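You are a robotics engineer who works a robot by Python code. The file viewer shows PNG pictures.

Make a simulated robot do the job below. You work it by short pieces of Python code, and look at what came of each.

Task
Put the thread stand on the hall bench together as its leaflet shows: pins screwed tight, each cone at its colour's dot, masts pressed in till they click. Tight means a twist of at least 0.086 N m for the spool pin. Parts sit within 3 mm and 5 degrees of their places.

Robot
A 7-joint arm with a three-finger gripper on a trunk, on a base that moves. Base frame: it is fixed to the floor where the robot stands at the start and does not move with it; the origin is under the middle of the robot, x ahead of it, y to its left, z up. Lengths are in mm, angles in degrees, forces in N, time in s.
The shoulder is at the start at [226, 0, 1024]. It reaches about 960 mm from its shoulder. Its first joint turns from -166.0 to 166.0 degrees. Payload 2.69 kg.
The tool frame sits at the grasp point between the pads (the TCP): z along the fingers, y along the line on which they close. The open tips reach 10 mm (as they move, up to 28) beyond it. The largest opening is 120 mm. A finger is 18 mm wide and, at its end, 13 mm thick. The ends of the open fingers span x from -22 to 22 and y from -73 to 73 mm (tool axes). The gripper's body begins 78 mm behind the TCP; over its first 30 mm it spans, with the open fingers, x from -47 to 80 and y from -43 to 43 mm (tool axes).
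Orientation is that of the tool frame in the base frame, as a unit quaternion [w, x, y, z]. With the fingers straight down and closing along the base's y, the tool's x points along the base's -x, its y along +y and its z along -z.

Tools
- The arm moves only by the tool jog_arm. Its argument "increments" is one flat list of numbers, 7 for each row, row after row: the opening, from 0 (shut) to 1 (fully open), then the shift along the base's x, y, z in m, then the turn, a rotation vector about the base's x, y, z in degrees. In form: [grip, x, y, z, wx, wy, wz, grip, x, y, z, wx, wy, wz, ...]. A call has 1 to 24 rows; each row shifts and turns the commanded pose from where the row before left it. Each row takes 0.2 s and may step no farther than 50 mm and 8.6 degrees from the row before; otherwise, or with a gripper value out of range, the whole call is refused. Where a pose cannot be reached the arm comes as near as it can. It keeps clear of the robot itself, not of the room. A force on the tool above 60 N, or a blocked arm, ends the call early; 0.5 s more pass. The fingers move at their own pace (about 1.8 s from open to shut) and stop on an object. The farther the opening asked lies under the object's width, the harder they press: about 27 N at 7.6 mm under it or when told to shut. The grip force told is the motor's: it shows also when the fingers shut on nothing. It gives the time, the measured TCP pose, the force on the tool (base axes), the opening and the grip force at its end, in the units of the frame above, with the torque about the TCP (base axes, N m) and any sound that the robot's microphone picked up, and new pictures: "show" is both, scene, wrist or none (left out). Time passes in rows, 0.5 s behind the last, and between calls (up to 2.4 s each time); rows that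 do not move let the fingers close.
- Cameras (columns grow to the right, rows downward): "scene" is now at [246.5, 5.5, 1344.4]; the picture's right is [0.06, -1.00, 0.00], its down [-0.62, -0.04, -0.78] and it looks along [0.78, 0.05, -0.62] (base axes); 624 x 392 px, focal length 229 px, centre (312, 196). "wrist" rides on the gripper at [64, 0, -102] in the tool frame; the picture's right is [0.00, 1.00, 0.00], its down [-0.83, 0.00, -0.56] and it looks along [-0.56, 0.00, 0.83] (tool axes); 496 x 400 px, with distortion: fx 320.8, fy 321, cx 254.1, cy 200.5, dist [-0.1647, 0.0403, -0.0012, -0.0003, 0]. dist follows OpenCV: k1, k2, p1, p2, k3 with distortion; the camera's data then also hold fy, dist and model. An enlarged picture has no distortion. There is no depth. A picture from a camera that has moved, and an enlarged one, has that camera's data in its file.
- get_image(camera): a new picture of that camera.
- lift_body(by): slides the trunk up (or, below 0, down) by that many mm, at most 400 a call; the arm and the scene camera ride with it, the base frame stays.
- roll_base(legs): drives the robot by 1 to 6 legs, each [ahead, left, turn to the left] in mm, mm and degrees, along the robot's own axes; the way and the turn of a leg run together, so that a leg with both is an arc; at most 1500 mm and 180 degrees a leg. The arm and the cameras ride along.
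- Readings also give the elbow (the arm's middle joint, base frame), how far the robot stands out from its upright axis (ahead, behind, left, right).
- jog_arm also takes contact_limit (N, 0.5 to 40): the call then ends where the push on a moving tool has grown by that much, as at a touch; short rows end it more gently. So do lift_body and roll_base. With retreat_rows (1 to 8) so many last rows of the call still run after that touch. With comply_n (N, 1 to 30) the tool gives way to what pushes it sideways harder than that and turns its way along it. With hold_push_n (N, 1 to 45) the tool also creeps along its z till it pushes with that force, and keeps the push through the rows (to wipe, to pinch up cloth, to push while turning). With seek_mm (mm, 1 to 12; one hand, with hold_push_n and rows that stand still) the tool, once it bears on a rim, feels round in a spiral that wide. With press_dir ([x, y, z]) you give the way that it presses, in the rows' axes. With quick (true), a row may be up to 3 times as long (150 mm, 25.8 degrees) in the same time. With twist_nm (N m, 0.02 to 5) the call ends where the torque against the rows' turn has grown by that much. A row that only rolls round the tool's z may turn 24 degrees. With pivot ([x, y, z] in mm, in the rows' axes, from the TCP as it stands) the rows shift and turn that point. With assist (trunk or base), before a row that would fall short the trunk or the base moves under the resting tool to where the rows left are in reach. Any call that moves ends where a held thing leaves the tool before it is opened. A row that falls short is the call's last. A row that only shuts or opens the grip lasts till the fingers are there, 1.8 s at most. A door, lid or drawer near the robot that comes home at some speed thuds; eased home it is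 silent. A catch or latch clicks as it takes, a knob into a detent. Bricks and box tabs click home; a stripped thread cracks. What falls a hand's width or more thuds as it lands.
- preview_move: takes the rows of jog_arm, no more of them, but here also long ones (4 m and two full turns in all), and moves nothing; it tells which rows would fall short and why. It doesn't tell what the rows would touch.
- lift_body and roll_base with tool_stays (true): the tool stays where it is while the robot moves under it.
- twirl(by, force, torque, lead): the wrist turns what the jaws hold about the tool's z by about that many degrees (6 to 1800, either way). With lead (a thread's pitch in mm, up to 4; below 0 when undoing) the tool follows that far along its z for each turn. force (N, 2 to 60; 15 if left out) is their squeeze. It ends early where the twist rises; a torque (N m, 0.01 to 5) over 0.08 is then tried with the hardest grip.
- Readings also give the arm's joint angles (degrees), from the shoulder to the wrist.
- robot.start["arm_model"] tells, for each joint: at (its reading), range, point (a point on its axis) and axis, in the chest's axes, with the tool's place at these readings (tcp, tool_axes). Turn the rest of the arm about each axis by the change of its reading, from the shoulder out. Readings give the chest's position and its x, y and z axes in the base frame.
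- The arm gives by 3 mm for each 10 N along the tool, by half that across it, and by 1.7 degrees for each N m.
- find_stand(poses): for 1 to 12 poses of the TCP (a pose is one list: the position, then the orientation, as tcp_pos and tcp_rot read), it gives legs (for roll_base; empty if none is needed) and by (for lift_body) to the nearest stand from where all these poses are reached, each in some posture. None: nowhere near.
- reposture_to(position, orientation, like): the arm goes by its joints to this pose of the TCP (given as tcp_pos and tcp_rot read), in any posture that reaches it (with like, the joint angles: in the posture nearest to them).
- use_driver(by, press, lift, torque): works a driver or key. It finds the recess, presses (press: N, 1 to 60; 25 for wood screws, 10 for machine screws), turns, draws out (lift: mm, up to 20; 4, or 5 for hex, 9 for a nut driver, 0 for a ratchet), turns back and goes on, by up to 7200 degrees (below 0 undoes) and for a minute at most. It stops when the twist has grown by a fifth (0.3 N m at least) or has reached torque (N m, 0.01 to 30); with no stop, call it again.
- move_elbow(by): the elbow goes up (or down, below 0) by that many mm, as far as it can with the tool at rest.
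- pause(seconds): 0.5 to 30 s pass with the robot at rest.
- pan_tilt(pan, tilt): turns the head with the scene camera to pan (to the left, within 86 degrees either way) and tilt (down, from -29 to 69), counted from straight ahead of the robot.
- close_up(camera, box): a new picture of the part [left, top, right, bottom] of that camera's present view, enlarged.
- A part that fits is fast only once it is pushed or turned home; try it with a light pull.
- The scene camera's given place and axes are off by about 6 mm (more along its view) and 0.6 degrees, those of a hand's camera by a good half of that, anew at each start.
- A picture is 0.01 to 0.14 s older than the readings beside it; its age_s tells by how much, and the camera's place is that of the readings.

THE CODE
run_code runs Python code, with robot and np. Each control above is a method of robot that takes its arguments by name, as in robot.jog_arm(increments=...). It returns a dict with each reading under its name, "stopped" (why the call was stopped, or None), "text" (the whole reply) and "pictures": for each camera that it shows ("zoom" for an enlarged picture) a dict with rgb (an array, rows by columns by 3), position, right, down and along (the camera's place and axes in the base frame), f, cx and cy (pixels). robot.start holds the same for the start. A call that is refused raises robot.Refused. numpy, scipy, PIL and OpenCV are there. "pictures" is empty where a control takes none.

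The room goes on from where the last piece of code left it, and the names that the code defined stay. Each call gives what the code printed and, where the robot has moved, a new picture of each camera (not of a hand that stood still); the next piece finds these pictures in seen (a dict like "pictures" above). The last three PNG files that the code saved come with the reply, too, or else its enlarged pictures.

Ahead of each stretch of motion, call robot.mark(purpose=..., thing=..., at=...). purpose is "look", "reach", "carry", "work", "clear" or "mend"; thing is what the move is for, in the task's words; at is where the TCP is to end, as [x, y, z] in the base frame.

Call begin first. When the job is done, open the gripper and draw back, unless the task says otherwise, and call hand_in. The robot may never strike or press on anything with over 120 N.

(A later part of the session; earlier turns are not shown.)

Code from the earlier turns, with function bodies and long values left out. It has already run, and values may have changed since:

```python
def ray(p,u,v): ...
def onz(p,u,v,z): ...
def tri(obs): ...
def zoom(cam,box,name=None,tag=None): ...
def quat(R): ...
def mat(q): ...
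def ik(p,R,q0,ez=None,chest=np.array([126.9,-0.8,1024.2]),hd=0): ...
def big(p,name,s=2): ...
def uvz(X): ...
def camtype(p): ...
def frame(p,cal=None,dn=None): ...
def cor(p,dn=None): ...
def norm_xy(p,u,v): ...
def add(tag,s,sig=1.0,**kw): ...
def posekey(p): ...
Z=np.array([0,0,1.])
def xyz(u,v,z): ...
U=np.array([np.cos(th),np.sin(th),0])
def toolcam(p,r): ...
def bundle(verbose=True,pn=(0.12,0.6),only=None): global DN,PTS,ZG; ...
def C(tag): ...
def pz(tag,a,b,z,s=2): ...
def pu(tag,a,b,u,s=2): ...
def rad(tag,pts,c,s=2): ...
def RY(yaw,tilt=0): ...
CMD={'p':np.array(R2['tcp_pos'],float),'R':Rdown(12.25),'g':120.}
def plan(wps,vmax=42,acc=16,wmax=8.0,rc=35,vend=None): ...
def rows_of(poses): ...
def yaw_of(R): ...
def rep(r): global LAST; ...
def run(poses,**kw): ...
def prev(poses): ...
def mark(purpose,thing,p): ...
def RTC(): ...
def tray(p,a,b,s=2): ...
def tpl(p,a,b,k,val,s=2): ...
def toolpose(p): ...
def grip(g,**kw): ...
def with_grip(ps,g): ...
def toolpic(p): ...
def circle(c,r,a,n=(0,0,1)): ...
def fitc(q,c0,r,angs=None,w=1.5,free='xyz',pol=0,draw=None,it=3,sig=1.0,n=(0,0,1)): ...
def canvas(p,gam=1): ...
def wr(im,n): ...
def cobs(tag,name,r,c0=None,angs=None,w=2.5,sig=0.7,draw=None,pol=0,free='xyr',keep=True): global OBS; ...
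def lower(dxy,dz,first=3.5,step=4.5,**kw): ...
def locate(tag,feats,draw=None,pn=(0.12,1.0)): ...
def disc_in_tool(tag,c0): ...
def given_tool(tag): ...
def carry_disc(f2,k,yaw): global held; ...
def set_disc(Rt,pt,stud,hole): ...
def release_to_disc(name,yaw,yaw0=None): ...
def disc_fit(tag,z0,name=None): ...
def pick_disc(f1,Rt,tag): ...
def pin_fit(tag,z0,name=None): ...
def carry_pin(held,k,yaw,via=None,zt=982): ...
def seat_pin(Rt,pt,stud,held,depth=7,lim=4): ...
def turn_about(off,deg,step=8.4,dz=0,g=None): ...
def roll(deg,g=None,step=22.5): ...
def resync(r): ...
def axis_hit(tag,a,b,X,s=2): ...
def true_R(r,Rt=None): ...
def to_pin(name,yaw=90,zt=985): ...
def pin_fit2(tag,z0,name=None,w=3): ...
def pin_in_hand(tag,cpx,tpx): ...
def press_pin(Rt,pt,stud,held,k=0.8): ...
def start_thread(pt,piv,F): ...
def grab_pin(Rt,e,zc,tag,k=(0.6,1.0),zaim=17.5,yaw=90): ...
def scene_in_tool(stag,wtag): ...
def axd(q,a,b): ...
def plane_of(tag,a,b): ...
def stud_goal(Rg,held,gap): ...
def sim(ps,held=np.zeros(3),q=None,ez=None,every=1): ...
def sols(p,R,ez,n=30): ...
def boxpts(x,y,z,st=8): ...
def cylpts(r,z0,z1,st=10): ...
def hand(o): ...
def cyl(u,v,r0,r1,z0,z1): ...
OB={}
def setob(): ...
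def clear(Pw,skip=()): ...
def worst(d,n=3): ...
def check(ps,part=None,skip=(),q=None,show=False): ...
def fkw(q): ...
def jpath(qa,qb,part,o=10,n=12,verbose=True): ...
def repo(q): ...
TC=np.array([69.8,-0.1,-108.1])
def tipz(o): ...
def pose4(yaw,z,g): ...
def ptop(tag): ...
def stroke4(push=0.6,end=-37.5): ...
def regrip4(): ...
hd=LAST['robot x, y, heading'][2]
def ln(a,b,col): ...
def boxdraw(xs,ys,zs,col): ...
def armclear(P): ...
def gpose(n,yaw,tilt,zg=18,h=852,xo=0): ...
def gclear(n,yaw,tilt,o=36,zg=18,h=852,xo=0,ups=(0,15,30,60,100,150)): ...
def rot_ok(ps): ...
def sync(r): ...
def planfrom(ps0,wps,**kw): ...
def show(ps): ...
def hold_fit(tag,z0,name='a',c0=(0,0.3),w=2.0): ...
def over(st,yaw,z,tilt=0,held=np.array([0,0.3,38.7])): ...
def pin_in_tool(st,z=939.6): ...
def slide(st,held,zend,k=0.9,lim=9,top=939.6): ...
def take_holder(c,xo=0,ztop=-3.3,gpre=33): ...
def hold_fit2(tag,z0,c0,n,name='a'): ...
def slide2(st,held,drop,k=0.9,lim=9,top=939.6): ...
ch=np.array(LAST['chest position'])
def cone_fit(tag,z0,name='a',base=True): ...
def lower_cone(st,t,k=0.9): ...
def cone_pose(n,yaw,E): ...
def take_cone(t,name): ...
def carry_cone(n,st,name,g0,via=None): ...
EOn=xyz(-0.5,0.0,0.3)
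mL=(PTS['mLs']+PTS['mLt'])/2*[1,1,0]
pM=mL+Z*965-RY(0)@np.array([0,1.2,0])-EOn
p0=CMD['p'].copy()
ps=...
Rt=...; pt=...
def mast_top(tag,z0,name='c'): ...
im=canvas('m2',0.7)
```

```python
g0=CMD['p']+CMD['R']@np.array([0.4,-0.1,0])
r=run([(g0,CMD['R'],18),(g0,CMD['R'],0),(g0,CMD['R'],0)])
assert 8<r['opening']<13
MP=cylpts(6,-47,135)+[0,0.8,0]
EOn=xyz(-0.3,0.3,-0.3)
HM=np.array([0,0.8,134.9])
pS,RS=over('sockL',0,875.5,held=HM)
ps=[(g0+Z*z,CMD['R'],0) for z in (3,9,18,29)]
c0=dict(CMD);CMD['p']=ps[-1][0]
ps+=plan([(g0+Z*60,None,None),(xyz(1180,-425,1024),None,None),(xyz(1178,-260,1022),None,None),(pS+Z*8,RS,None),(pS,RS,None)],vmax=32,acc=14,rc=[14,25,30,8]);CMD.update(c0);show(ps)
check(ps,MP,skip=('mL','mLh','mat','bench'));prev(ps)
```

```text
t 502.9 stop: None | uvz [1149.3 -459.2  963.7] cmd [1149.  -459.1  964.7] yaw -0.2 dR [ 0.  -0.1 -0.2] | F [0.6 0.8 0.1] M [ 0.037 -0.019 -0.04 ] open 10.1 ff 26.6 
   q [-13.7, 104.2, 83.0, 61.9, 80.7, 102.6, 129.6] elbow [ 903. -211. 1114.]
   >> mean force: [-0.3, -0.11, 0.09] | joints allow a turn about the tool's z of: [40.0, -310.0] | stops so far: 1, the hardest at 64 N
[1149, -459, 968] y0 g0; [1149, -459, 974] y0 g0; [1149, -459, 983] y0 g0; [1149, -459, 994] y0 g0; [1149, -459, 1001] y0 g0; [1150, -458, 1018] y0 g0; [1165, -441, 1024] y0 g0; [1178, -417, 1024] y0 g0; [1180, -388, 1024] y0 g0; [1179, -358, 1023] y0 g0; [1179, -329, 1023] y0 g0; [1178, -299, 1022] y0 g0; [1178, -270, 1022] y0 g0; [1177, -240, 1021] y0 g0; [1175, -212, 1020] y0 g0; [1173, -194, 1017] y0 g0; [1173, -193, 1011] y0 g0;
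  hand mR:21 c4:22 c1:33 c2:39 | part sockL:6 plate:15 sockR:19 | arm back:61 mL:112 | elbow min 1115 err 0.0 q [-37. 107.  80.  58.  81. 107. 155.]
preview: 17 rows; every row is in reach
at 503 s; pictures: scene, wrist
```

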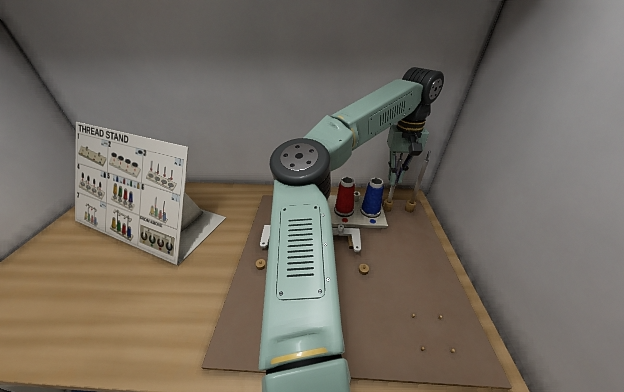

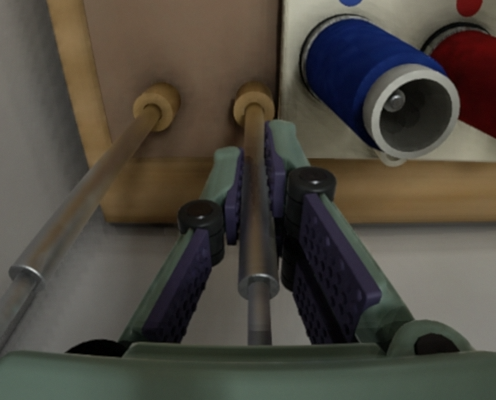

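```python
zoom('wrist',[196,255,316,355],tag='m4');sh=mast_top('m4',-47.3)
mark('carry','mast',pS-Z*30)
r=run(ps);del OB['mL']
zoom('wrist',[0,0,496,400],tag='m5');wr(canvas('m5',0.7),'a')
zoom('wrist',[214,60,294,140],tag='m6');wr(canvas('m6',0.7),'b')
zoom('wrist',[196,255,316,355],tag='m7');sh=mast_top('m7',-47.3,name='x')
p=zoom('scene',[280,160,335,215],tag='s13');wr(canvas('s13',0.8),'c')
```

```text
shoulder (array([ -0.24 ,   1.364, -47.584]), 6.0, 0.04353218584693774, 52)
t 506.8 stop: None | uvz [1172.1 -194.1 1008. ] cmd [1173.2 -193.4 1010.7] yaw -0.2 dR [ 0.  -0.1 -0.2] | F [ 0.3  0.1 -0.9] M [ 0.    0.   -0.01] open 10.1 ff 26.8 
   q [-37.6, 106.8, 79.6, 59.6, 80.3, 107.1, 154.7] elbow [ 847.  -77. 1131.]
   >> joints allow a turn about the tool's z of: [10.0, -330.0] | stops so far: 1, the hardest at 64 N
  shoulder (array([ -0.161,   1.416, -47.621]), 6.0, 0.03577001843995742, 51)
at 507 s; pictures: scene, wrist, b.png, x.png, c.png
```

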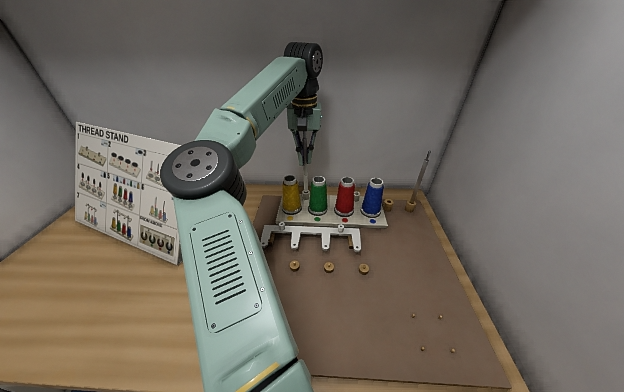

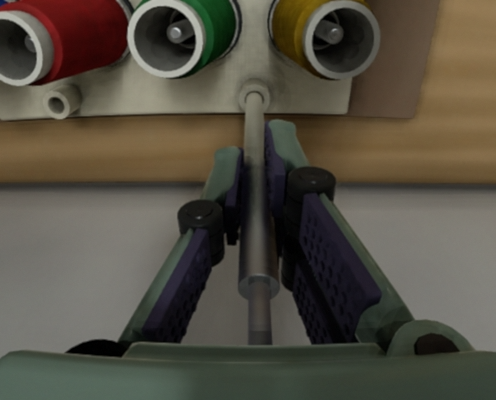

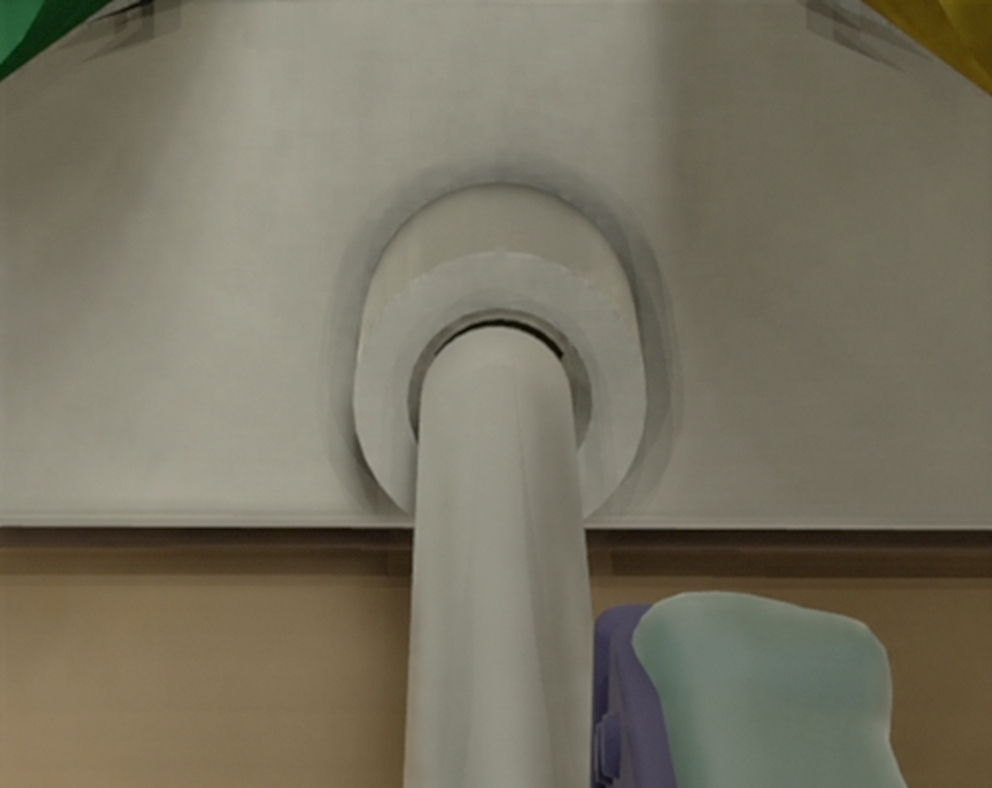

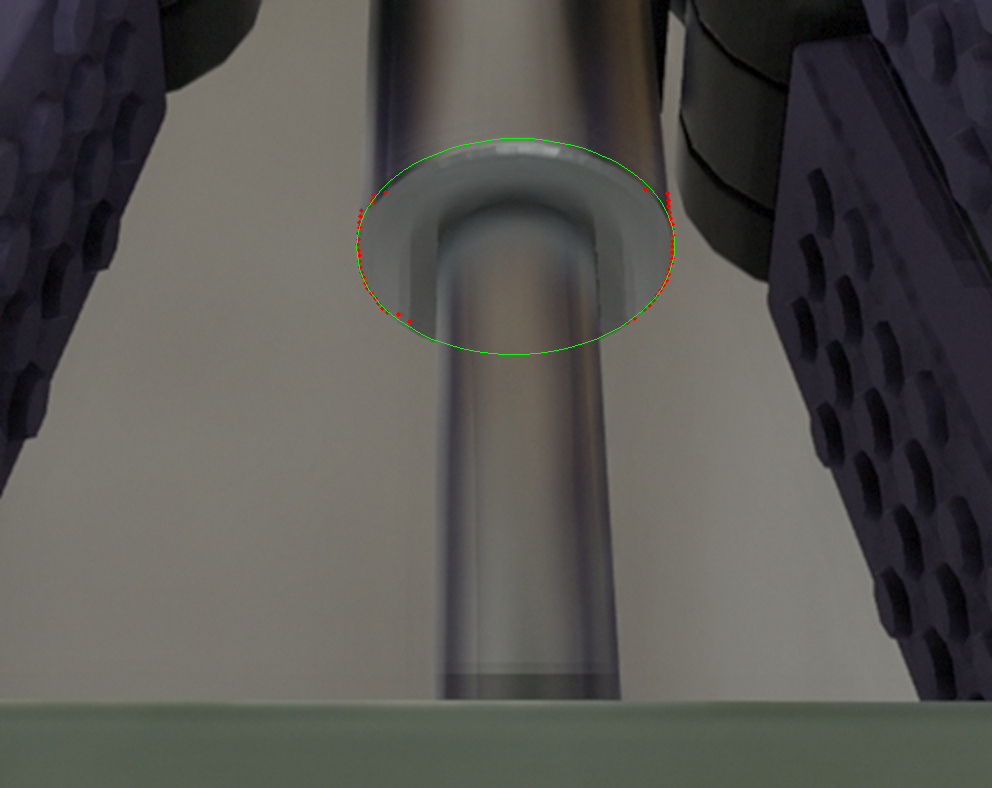

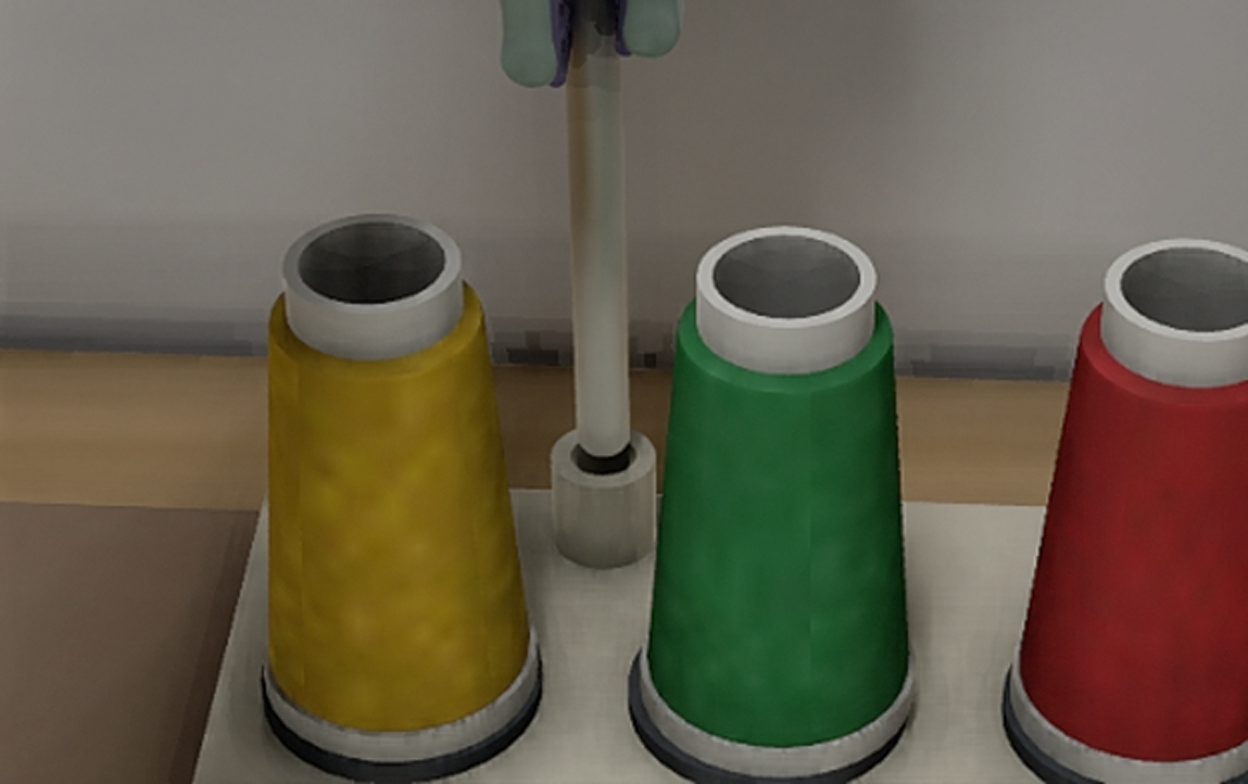

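```python
def foot_fit(wtag,stag,sock,wpts,spts):
    """wpts/spts: 2x pixels: foot apex, left edge, right edge"""
    imw=canvas(wtag,0.7);ims=canvas(stag,0.8);out=[]
    for tag,im,an in((wtag,imw,np.r_[70:315:4]),(stag,ims,np.r_[100:290:4])):
        q=dict(C(tag));c,rr,e,n=fitc(q,PTS[sock],7.1,an,w=0.9 if tag==wtag else 1.2,free='xy',it=5,draw=im)
        c2=fitc(q,c,11.4,an,w=0.8,free='xyr',it=4,draw=im)
        print(' ',tag,'mouth',uvz(c-PTS[sock]).round(2),round(e,2),'outer',uvz(c2[0]-PTS[sock]).round(2),round(c2[1],2));q['position']=q['position']-(c-PTS[sock]);out.append(q)
    X,res=tri([(out[0],wpts[0][0]/2,wpts[0][1]/2),(out[1],spts[0][0]/2,spts[0][1]/2)])
    print('  front of foot - socket centre',uvz(X-PTS[sock]).round(2),np.round(res,2))
    for q,pts in zip(out,(wpts,spts)):
        P=[]
        for a,b in pts[1:]:
            o,d=ray(q,a/2,b/2);P.append(uvz(o+d*(PTS[sock]@U-o@U)/(d@U)-PTS[sock]))
        print('  edges',np.round(P,2).tolist(),'mid v %.2f'%((P[0][1]+P[1][1])/2))
    wr(imw,'b');wr(ims,'c');return X
X=foot_fit('m6','s13','sockL',[(497,326),(420,410),(575,410)],[(605,456),(577,425),(631,425)])
q=toolpic('m6')
for a,b in((420,410),(575,410),(408,700),(592,700)): print(tpl('m6',a,b,0,0))
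```

```text
m6 mouth [ 0.58 -0.72  0.  ] 0.13 outer [-0.27 -1.02  0.  ] 12.01
  s13 mouth [ 0.25 -0.45  0.  ] 0.19 outer [ 0.5  -0.41  0.  ] 12.18
  front of foot - socket centre [-8.74 -0.84  6.56] [0.26 0.26]
  edges [[0.0, -6.87, -0.9], [0.0, 5.9, -1.06]] mid v -0.49
  edges [[0.0, 5.9, 8.52], [0.0, -6.45, 9.0]] mid v -0.27
[  0.     -5.927 132.904]
[  0.      6.439 132.986]
[ 0.    -5.392 70.749]
[ 0.     6.113 70.803]
at 507 s; pictures: b.png, c.png
```

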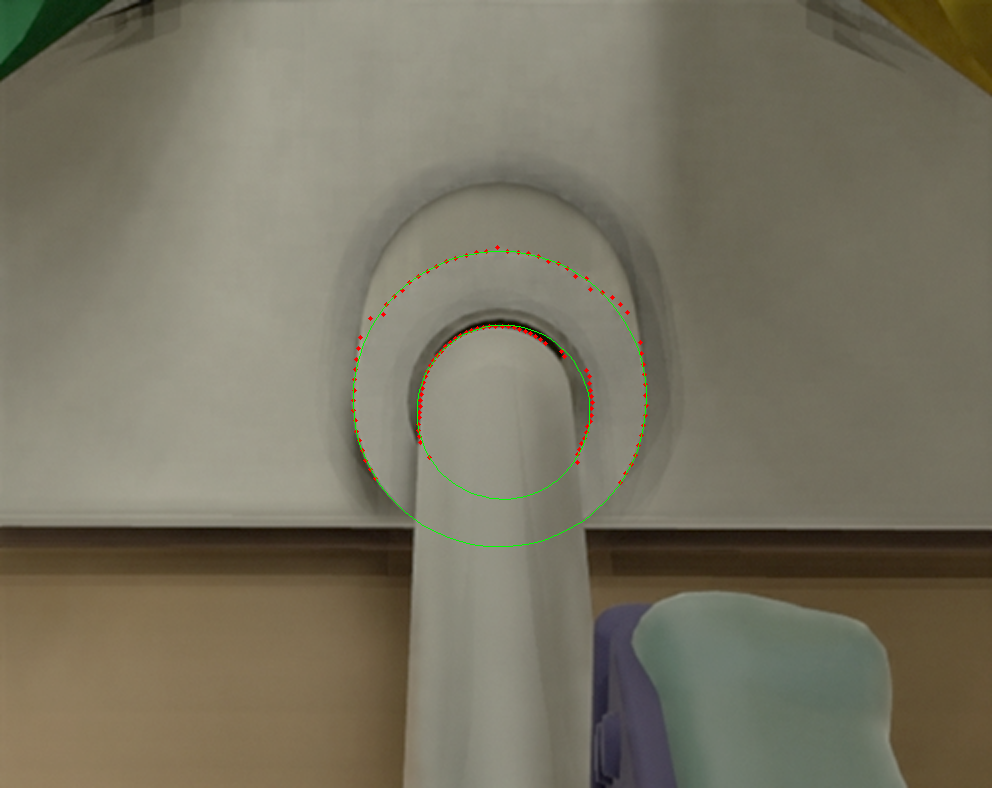

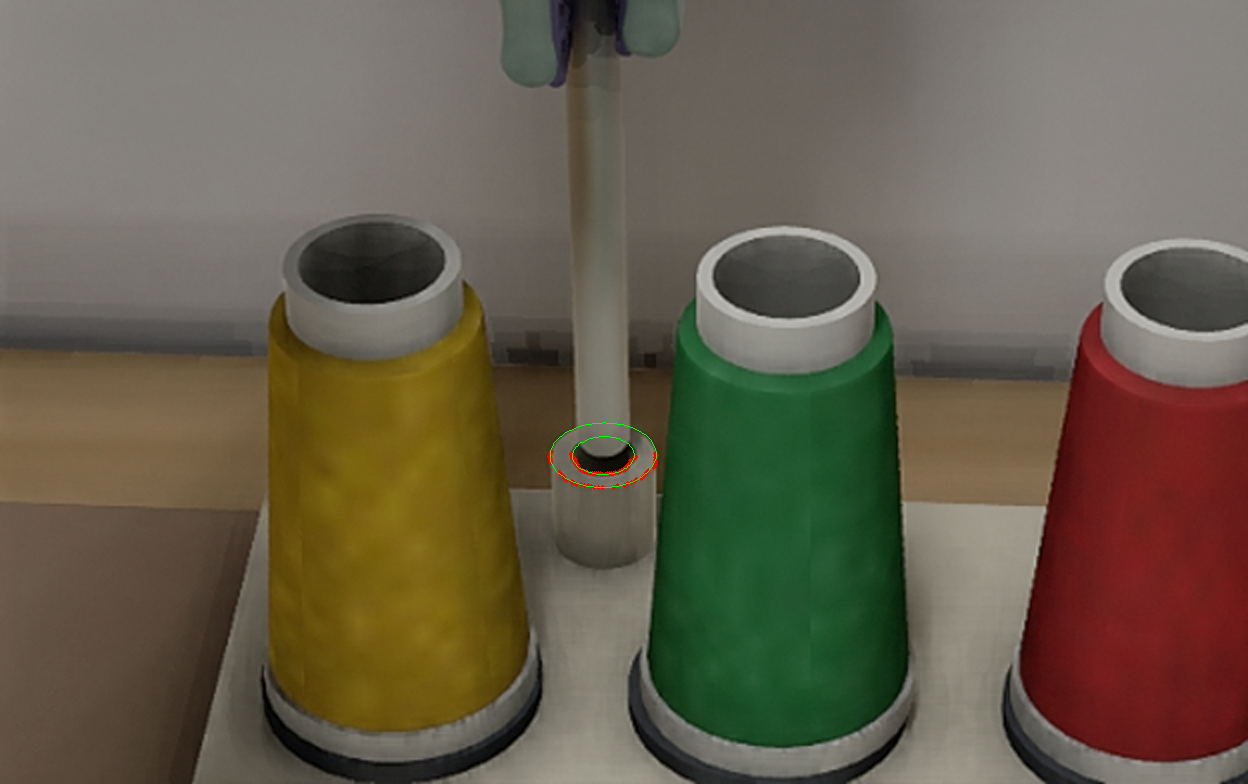

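```python
def foot_fit(wtag,stag,sock,wpts,spts):
    imw=canvas(wtag,0.7);out=[]
    tags=[(wtag,imw,np.r_[70:315:4])]
    if stag: ims=canvas(stag,0.8);tags.append((stag,ims,np.r_[100:290:4]))
    for tag,im,an in tags:
        q=dict(C(tag));c,rr,e,n=fitc(q,PTS[sock],12,an,w=2.0,free='xy',it=5,draw=im)
        c2=fitc(q,c,7.5,an,w=0.45,free='xyr',it=1)
        print(' ',tag,'outer',uvz(c-PTS[sock]).round(2),round(e,2),'mouth',uvz(c2[0]-PTS[sock]).round(2),round(c2[1],2));q['position']=q['position']-(c-PTS[sock]);out.append(q)
    wr(imw,'b')
    for z in (3,5,7): print('  wrist ray at gap',z,uvz(onz(out[0],wpts[0][0]/2,wpts[0][1]/2,PTS[sock][2]+z)-PTS[sock]).round(2))
    X=None
    if stag:
        wr(ims,'c');X,res=tri([(out[0],wpts[0][0]/2,wpts[0][1]/2),(out[1],spts[0][0]/2,spts[0][1]/2)])
        print('  front of foot - socket centre',uvz(X-PTS[sock]).round(2),np.round(res,2))
    for q,pts in zip(out,(wpts,spts)):
        P=[]
        for a,b in pts[1:]:
            o,d=ray(q,a/2,b/2);P.append(uvz(o+d*(PTS[sock]@U-o@U)/(d@U)-PTS[sock]))
        print('  edges',np.round(P,2).tolist(),'mid v %.2f'%((P[0][1]+P[1][1])/2))
    print('  tool by socket',uvz(out[0]['position']-toolpose(wtag)[0]@TC-PTS[sock]).round(2))
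    return X
X=foot_fit('m6','s13','sockL',[(497,326),(420,410),(575,410)],[(605,456),(577,425),(631,425)])
```

```text
m6 outer [-0.28 -1.02  0.  ] 0.04 mouth [-0.3 -1.   0. ] 7.54
  s13 outer [ 0.3  -0.46  0.  ] 0.16 mouth [ 0.37 -0.46  0.  ] 7.31
  wrist ray at gap 3 [-6.97 -0.27  3.  ]
  wrist ray at gap 5 [-7.5  -0.27  5.  ]
  wrist ray at gap 7 [-8.03 -0.28  7.  ]
  front of foot - socket centre [-7.63 -0.63  5.65] [0.36 0.36]
  edges [[0.0, -6.5, 2.04], [-0.0, 6.12, 1.89]] mid v -0.19
  edges [[0.0, 5.92, 8.48], [0.0, -6.43, 8.97]] mid v -0.26
  tool by socket [ -1.78  -0.61 139.86]
at 507 s; pictures: b.png, c.png
```

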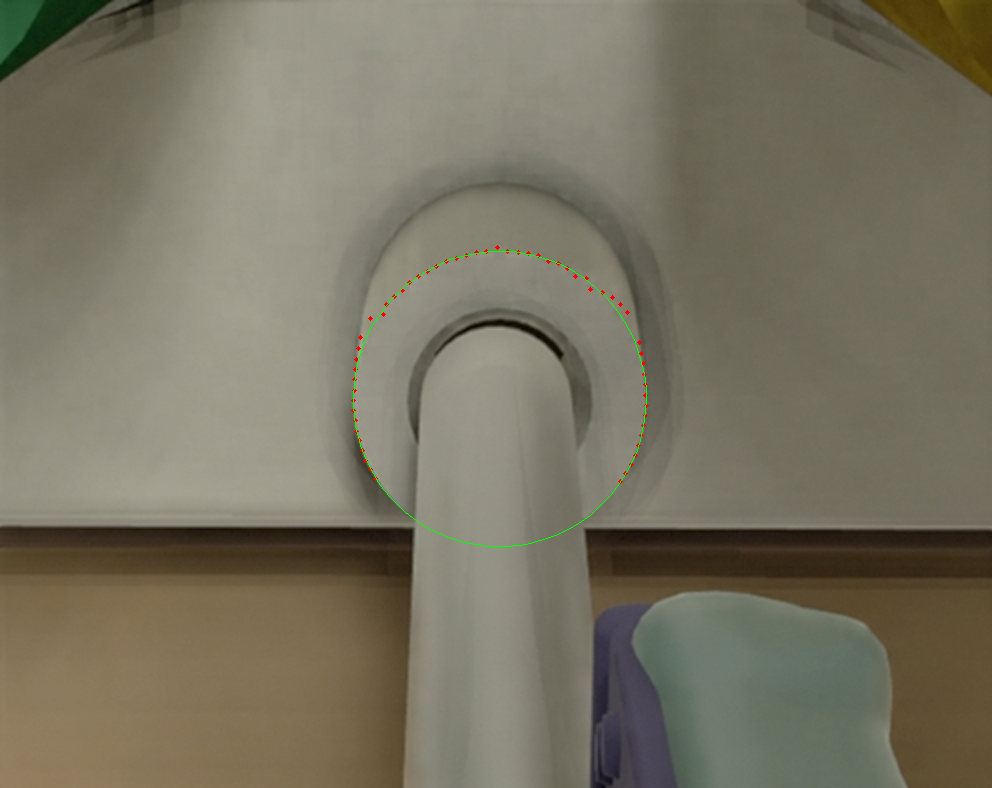

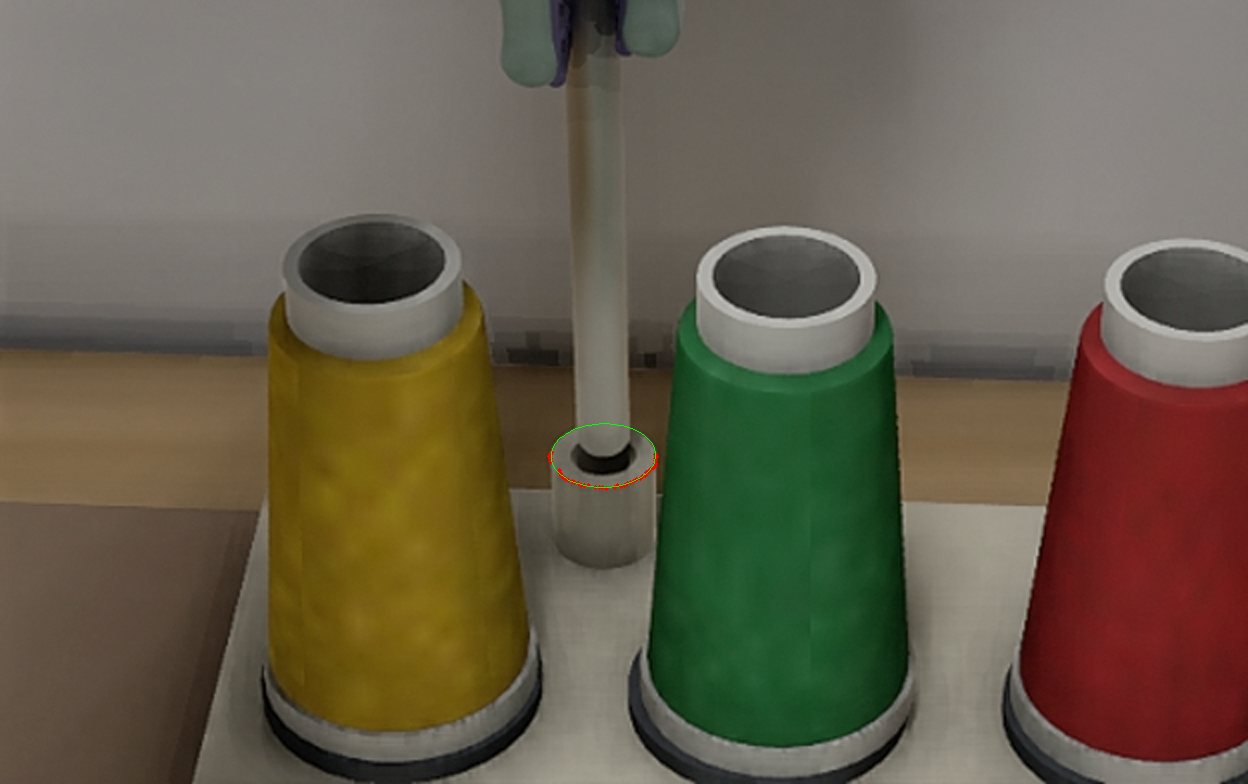

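```python
p0=CMD['p'].copy();d=xyz(1.5,0.25,0);z_start=LAST['tcp_pos'][2]
ps=[(p0+d-Z*z,CMD['R'],0) for z in (1.5,4,7,11,15,19,22,25,27,29,31,33)]
r=run(ps,contact_limit=7)
print('sunk',z_start-r['tcp_pos'][2]);print(r['text'].split('\n')[-3:])
zoom('wrist',[214,60,294,160],tag='m8');wr(canvas('m8',0.7),'b')
```

```text
t 510.1 stop: stopped in row 12: the force on the tool changed by as much as was asked; the commanded pose now lies on the row's line, as far along as the tool got | uvz [1172.5 -193.5  979.5] cmd [1174.7 -193.2  977.7] yaw -0.2 dR [ 0.1  0.  -0.2] | F [-3.1 -0.1 -0.8] M [0.025 0.066 0.02 ] open 10.1 ff 27.0 
   q [-38.4, 104.5, 80.6, 62.2, 81.2, 104.9, 153.7] elbow [ 849.  -71. 1117.]
   >> joints allow a turn about the tool's z of: [10.0, -330.0] | heard: snap | stops so far: 1, the hardest at 64 N | stopped in row 12: the force on the tool changed by as much as was asked; the commanded pose now lies on the row's line, as far along as the tool got
sunk 28.5
['heard: snap', 'stops so far: 1, the hardest at 64 N', "stopped in row 12: the force on the tool changed by as much as was asked; the commanded pose now lies on the row's line, as far along as the tool got"]
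at 510 s; pictures: scene, wrist, b.png
```

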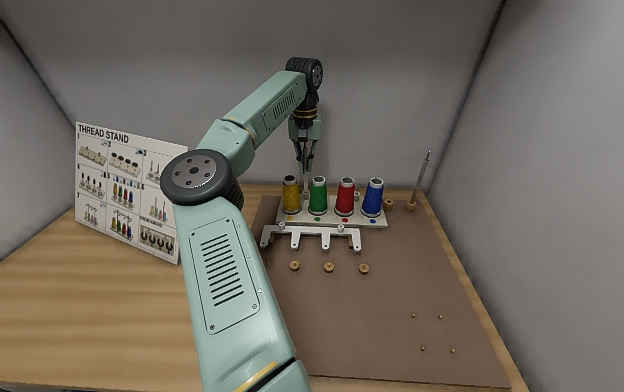

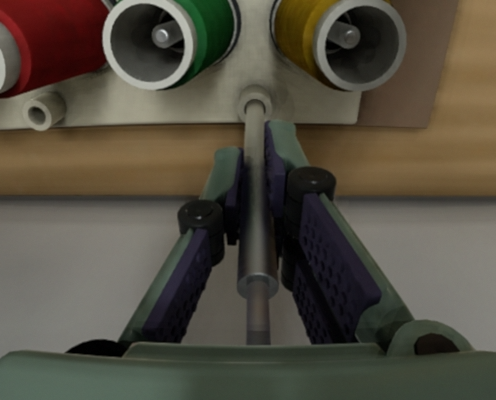

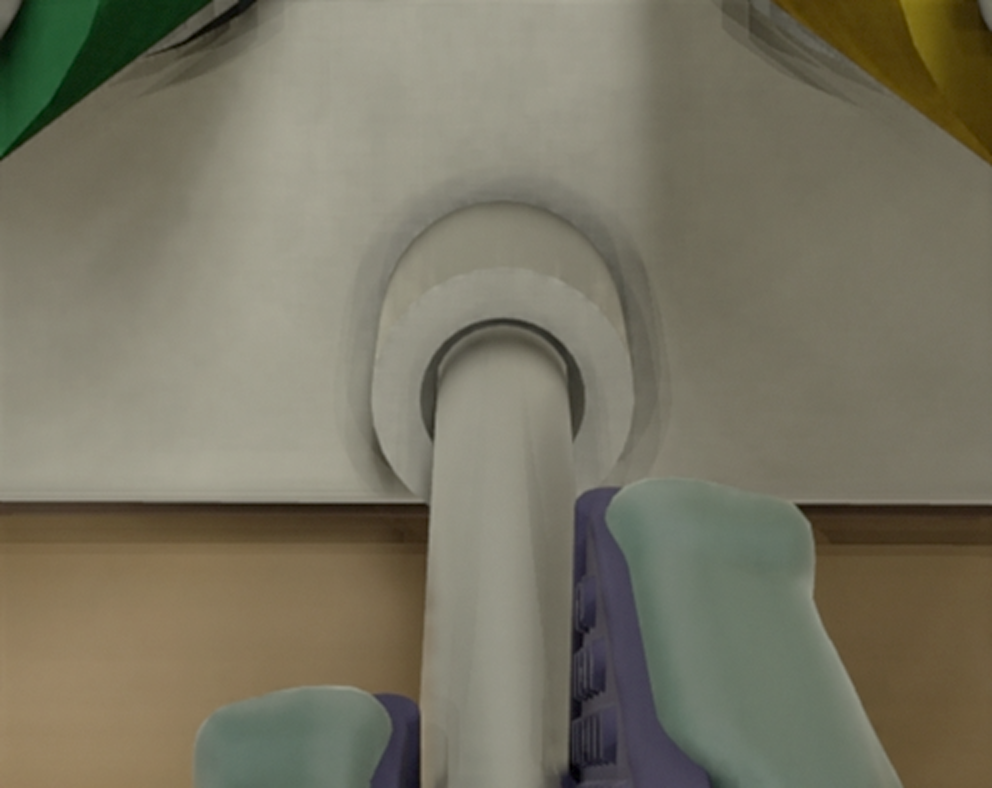

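```python
CMD['p']=(p0+d)*[1,1,0]+Z*(r['tcp_pos'][2]+0.5);CMD['R']=RY(0)
mark('work','mast',CMD['p'])
pp0=CMD['p'].copy()
zoom('wrist',[196,255,316,355],tag='m9');sh=mast_top('m9',-47.3,name='x')
r=run([(pp0+Z*z,CMD['R'],0) for z in (0.7,1.4,2.0,2.0,2.0,2.0)])
zoom('wrist',[196,255,316,355],tag='m10');sh=mast_top('m10',-47.3,name='x')
zoom('wrist',[0,0,420,200],tag='m11')
Rt,pt=locate('m11',[('sockL',12,np.r_[70:315:4]),('sockR',7.5,None)]);print('shoulder',uvz(pt+Rt@sh))
```

```text
shoulder (array([  0.261,   1.09 , -47.669]), 6.0, 0.05732625491091081, 52)
t 511.3 stop: None | uvz [1172.6 -193.4  979.5] cmd [1174.7 -193.2  982. ] yaw -0.4 dR [ 0.   0.  -0.4] | F [-2.8 -2.3 -2.4] M [-0.008  0.053  0.02 ] open 10.1 ff 26.9 
   q [-38.5, 104.5, 80.6, 62.1, 81.2, 104.9, 153.7] elbow [ 849.  -71. 1117.]
   >> mean force: [-2.67, -3.0, -2.03] | joints allow a turn about the tool's z of: [10.0, -330.0] | stops so far: 1, the hardest at 64 N
  shoulder (array([  0.305,   1.05 , -47.682]), 6.0, 0.04816428417963525, 51)
  locate dn [ 0.05  0.03  0.05  0.35 -0.98  0.21] res [-0.    0.    0.01 -0.02] r [(12.11, 0.18), (7.06, 0.18)]
  tool [1173.19 -193.33  979.69] -cmd [-1.55 -0.16 -2.31] yaw -0.09 [ 0.06  0.08 -0.09]
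shoulder [1172.943 -192.339 1027.372]
at 511 s; pictures: scene, wrist, x.png
```

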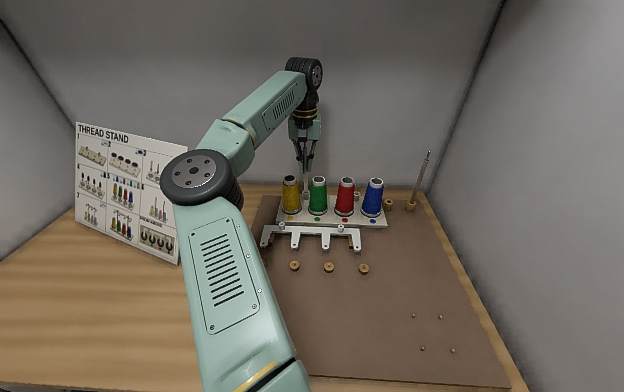

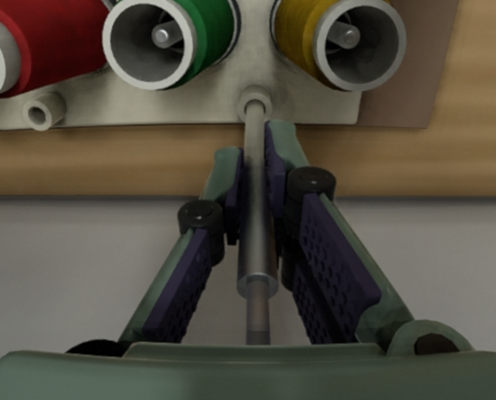

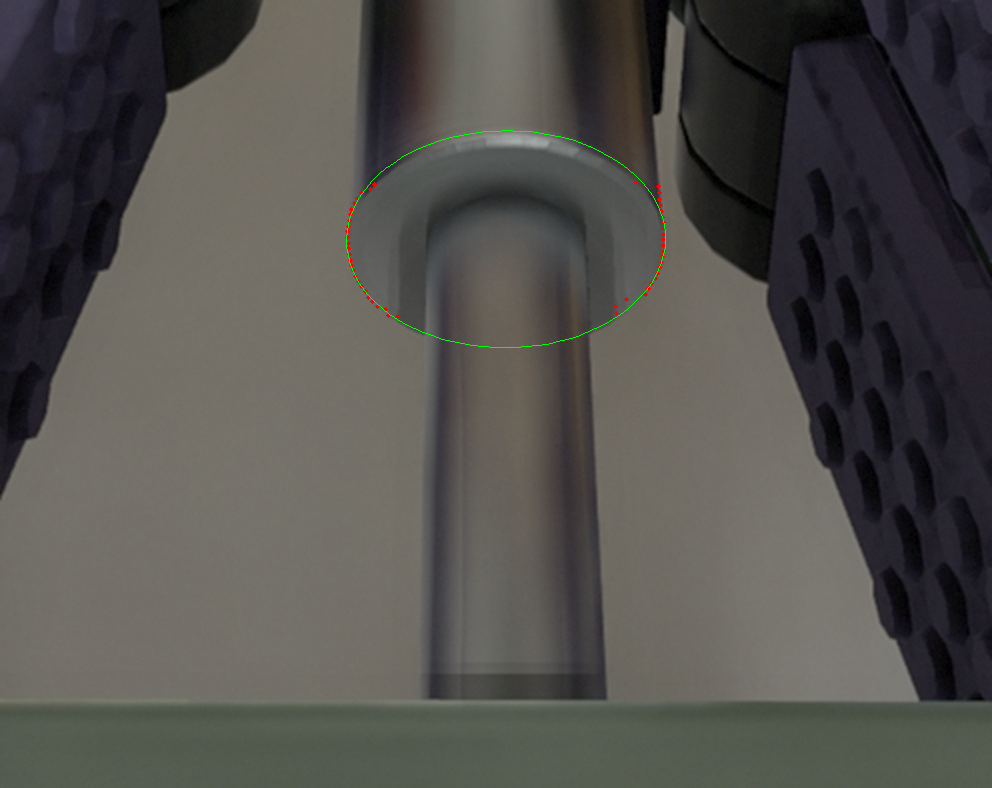

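```python
r=run([(pp0+Z*z+xyz(-0.4,-0.3,0),CMD['R'],0) for z in (2.7,3.4,3.4,3.4,3.4)])
zoom('wrist',[196,255,316,355],tag='m12');sh=mast_top('m12',-47.3,name='x')
zoom('wrist',[0,0,420,200],tag='m13')
Rt,pt=locate('m13',[('sockL',12,np.r_[70:315:4]),('sockR',7.5,None)]);print('shoulder',uvz(pt+Rt@sh))
```

```text
t 512.4 stop: None | uvz [1172.6 -193.4  979.5] cmd [1174.3 -193.5  983.4] yaw -0.4 dR [-0.   0.1 -0.4] | F [-4.9 -1.1 -5.8] M [-0.008  0.053 -0.03 ] open 10.1 ff 26.9 
   q [-38.4, 104.5, 80.6, 62.0, 81.1, 105.0, 153.8] elbow [ 847.  -72. 1116.]
   >> mean force: [-3.64, -2.86, -5.91] | joints allow a turn about the tool's z of: [10.0, -330.0] | stops so far: 1, the hardest at 64 N
  shoulder (array([  0.459,   1.04 , -47.679]), 6.0, 0.05513720239655573, 51)
  locate dn [ 0.02 -0.    0.1   0.33 -0.39  0.06] res [ 0.    0.03  0.   -0.03] r [(12.06, 0.21), (6.95, 0.19)]
  tool [1173.24 -193.21  979.43] -cmd [-1.1   0.25 -3.97] yaw -0.14 [ 0.01  0.08 -0.14]
shoulder [1172.846 -192.192 1027.111]
at 512 s; pictures: scene, wrist, x.png
```

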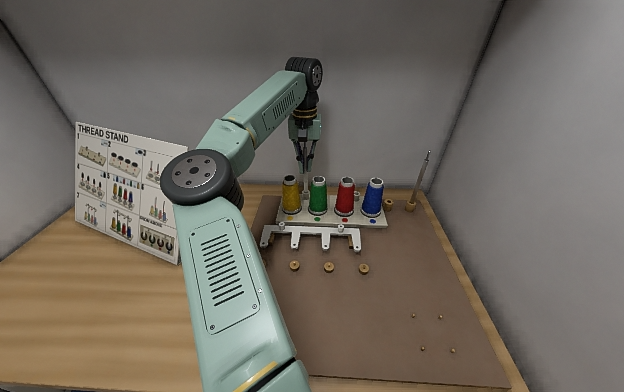

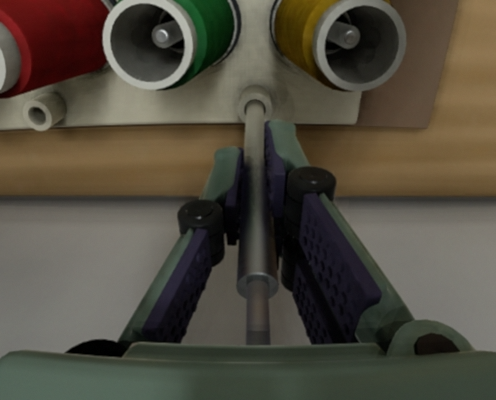

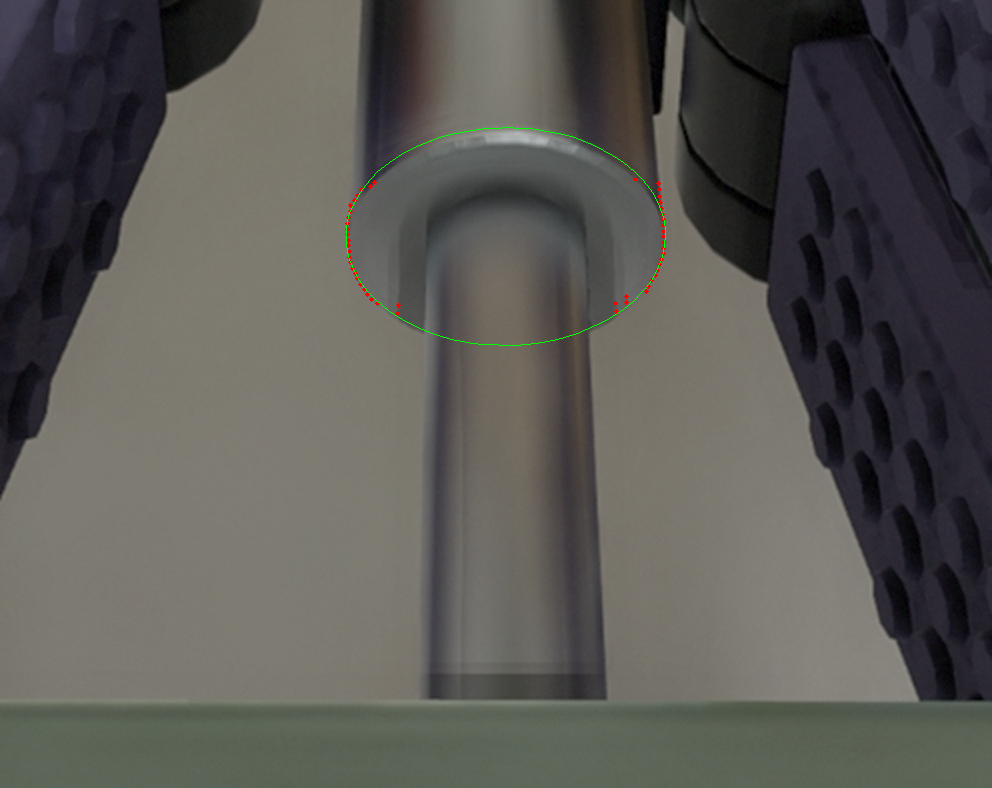

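```python
OB['M1']=cyl(1172.9,-192.3,6,6,845,1055.5)
CMD['p']=CMD['p']+xyz(-0.2,0.3,-1.9)
mR=(PTS['mRs']+PTS['mRt'])/2*[1,1,0]
pM=mR+Z*964.6-RY(0)@np.array([0,0.8,0])-EOn
p0=CMD['p'].copy()
ps=[(p0-Z*1.2,CMD['R'],0),(p0-Z*1.2,CMD['R'],34)]
ps=planfrom(ps,[(p0*[1,1,0]+Z*1004,None,34),(xyz(1112,-196,1006),None,34),(xyz(1092,-528,1000),None,34),(pM+Z*16,RY(0),34),(pM,RY(0),30)],vmax=40,acc=12,rc=[12,22,26,12]);show(ps)
check(ps,skip=());prev(ps)
for p_,R_,g_ in ps: print(uvz(p_).round(0),worst(clear(p_+hand(g_)@R_.T),2))
```

```text
[1174, -193, 980] y0 g0; [1174, -193, 980] y0 g34; [1174, -193, 987] y0 g34; [1170, -193, 1002] y0 g34; [1143, -195, 1005] y0 g34; [1114, -205, 1006] y0 g34; [1109, -241, 1005] y0 g34; [1107, -280, 1004] y0 g34; [1105, -319, 1004] y0 g34; [1102, -357, 1003] y0 g34; [1100, -396, 1002] y0 g34; [1098, -434, 1002] y0 g34; [1095, -473, 1001] y0 g34; [1094, -511, 1000] y0 g34; [1113, -528, 993] y0 g34; [1141, -529, 984] y0 g34; [1149, -529, 972] y0 g32; [1149, -529, 965] y0 g30;
  hand M1:-4 mR:5 c4:15 c3:16 | part  | arm back:67 wall:69 | elbow min 1118 err 0.0 q [ -2. 105.  87.  51.  80. 102. 129.]
preview: 18 rows; every row is in reach
[1174. -193.  980.] M1:-4 c1:24
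[1174. -193.  980.] M1:5 c1:16
[1174. -193.  987.] M1:10 c1:17
[1170. -193. 1002.] M1:10 c1:20
[1143. -195. 1005.] M1:11 c1:18
[1114. -205. 1006.] c2:19 c1:19
[1109. -241. 1005.] c2:18 c3:29
[1107. -280. 1004.] c2:17 c3:17
[1105. -319. 1004.] c3:17 c4:32
[1102. -357. 1003.] c3:16 c4:16
[1100. -396. 1002.] c4:15 c3:33
[1098. -434. 1002.] c4:15 mR:61
[1095. -473. 1001.] c4:28 mR:39
[1094. -511. 1000.] mR:38 c4:64
[1113. -528.  993.] mR:16 wall:71
[1141. -529.  984.] mR:10 wall:70
[1149. -529.  972.] mR:9 wall:70
[1149. -529.  965.] mR:5 wall:70
at 512 s; pictures: scene, wrist
```

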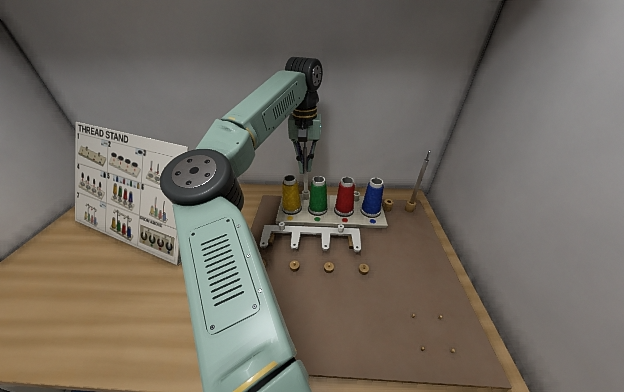

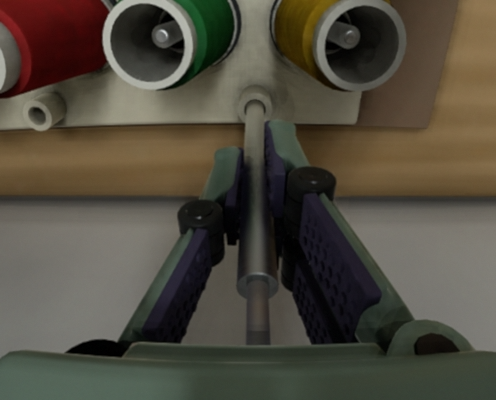

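```python
mark('clear','mast',xyz(1112,-196,1006));mark('reach','mast',pM)
r=run(ps)
zoom('wrist',[0,0,496,400],tag='m14');wr(canvas('m14',0.7),'a')
Rt,pt=locate('m14',[('mLh',14,None),('mRh',14,np.r_[60:300:4]),('mRs',6,np.r_[60:320:4]),('sockR',7.5,None)][:3])
zoom('wrist',[196,255,316,355],tag='m15');sh=mast_top('m15',pt[2]-1011.1)
print('shoulder by landmarks',Rt.T@(PTS['mRs']-pt),'stand',Rt.T@(PTS['mRh']-pt))
```

```text
t 516.8 stop: None | uvz [1148.8 -531.3  965.4] cmd [1149.2 -529.1  964.9] yaw -0.2 dR [ 0.1 -0.2 -0.2] | F [ 0.7 -0.6  0.5] M [ 0.035 -0.028  0.02 ] open 29.8 ff 0.1 
   q [-2.5, 105.4, 86.7, 51.5, 80.0, 102.0, 129.2] elbow [ 900. -279. 1123.]
   >> joints allow a turn about the tool's z of: [40.0, -300.0] | stops so far: 1, the hardest at 64 N
  locate dn [-0.01  0.14  0.01  0.04  0.   -0.25] res [ 0.02 -0.06  0.03  0.06 -0.05 -0.01] r [(14.07, 0.12), (14.16, 0.12), (5.95, 0.09)]
  tool [1148.72 -529.51  965.87] -cmd [-0.49 -0.37  0.97] yaw 0.17 [ 0.22 -0.11  0.17]
  shoulder (array([ -0.056,   1.527, -45.777]), 6.0, 0.0411921291333881, 54)
shoulder by landmarks [ -0.338   1.526 -45.193] stand [  0.286   1.294 106.213]
at 517 s; pictures: scene, wrist, a.png, c.png
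```

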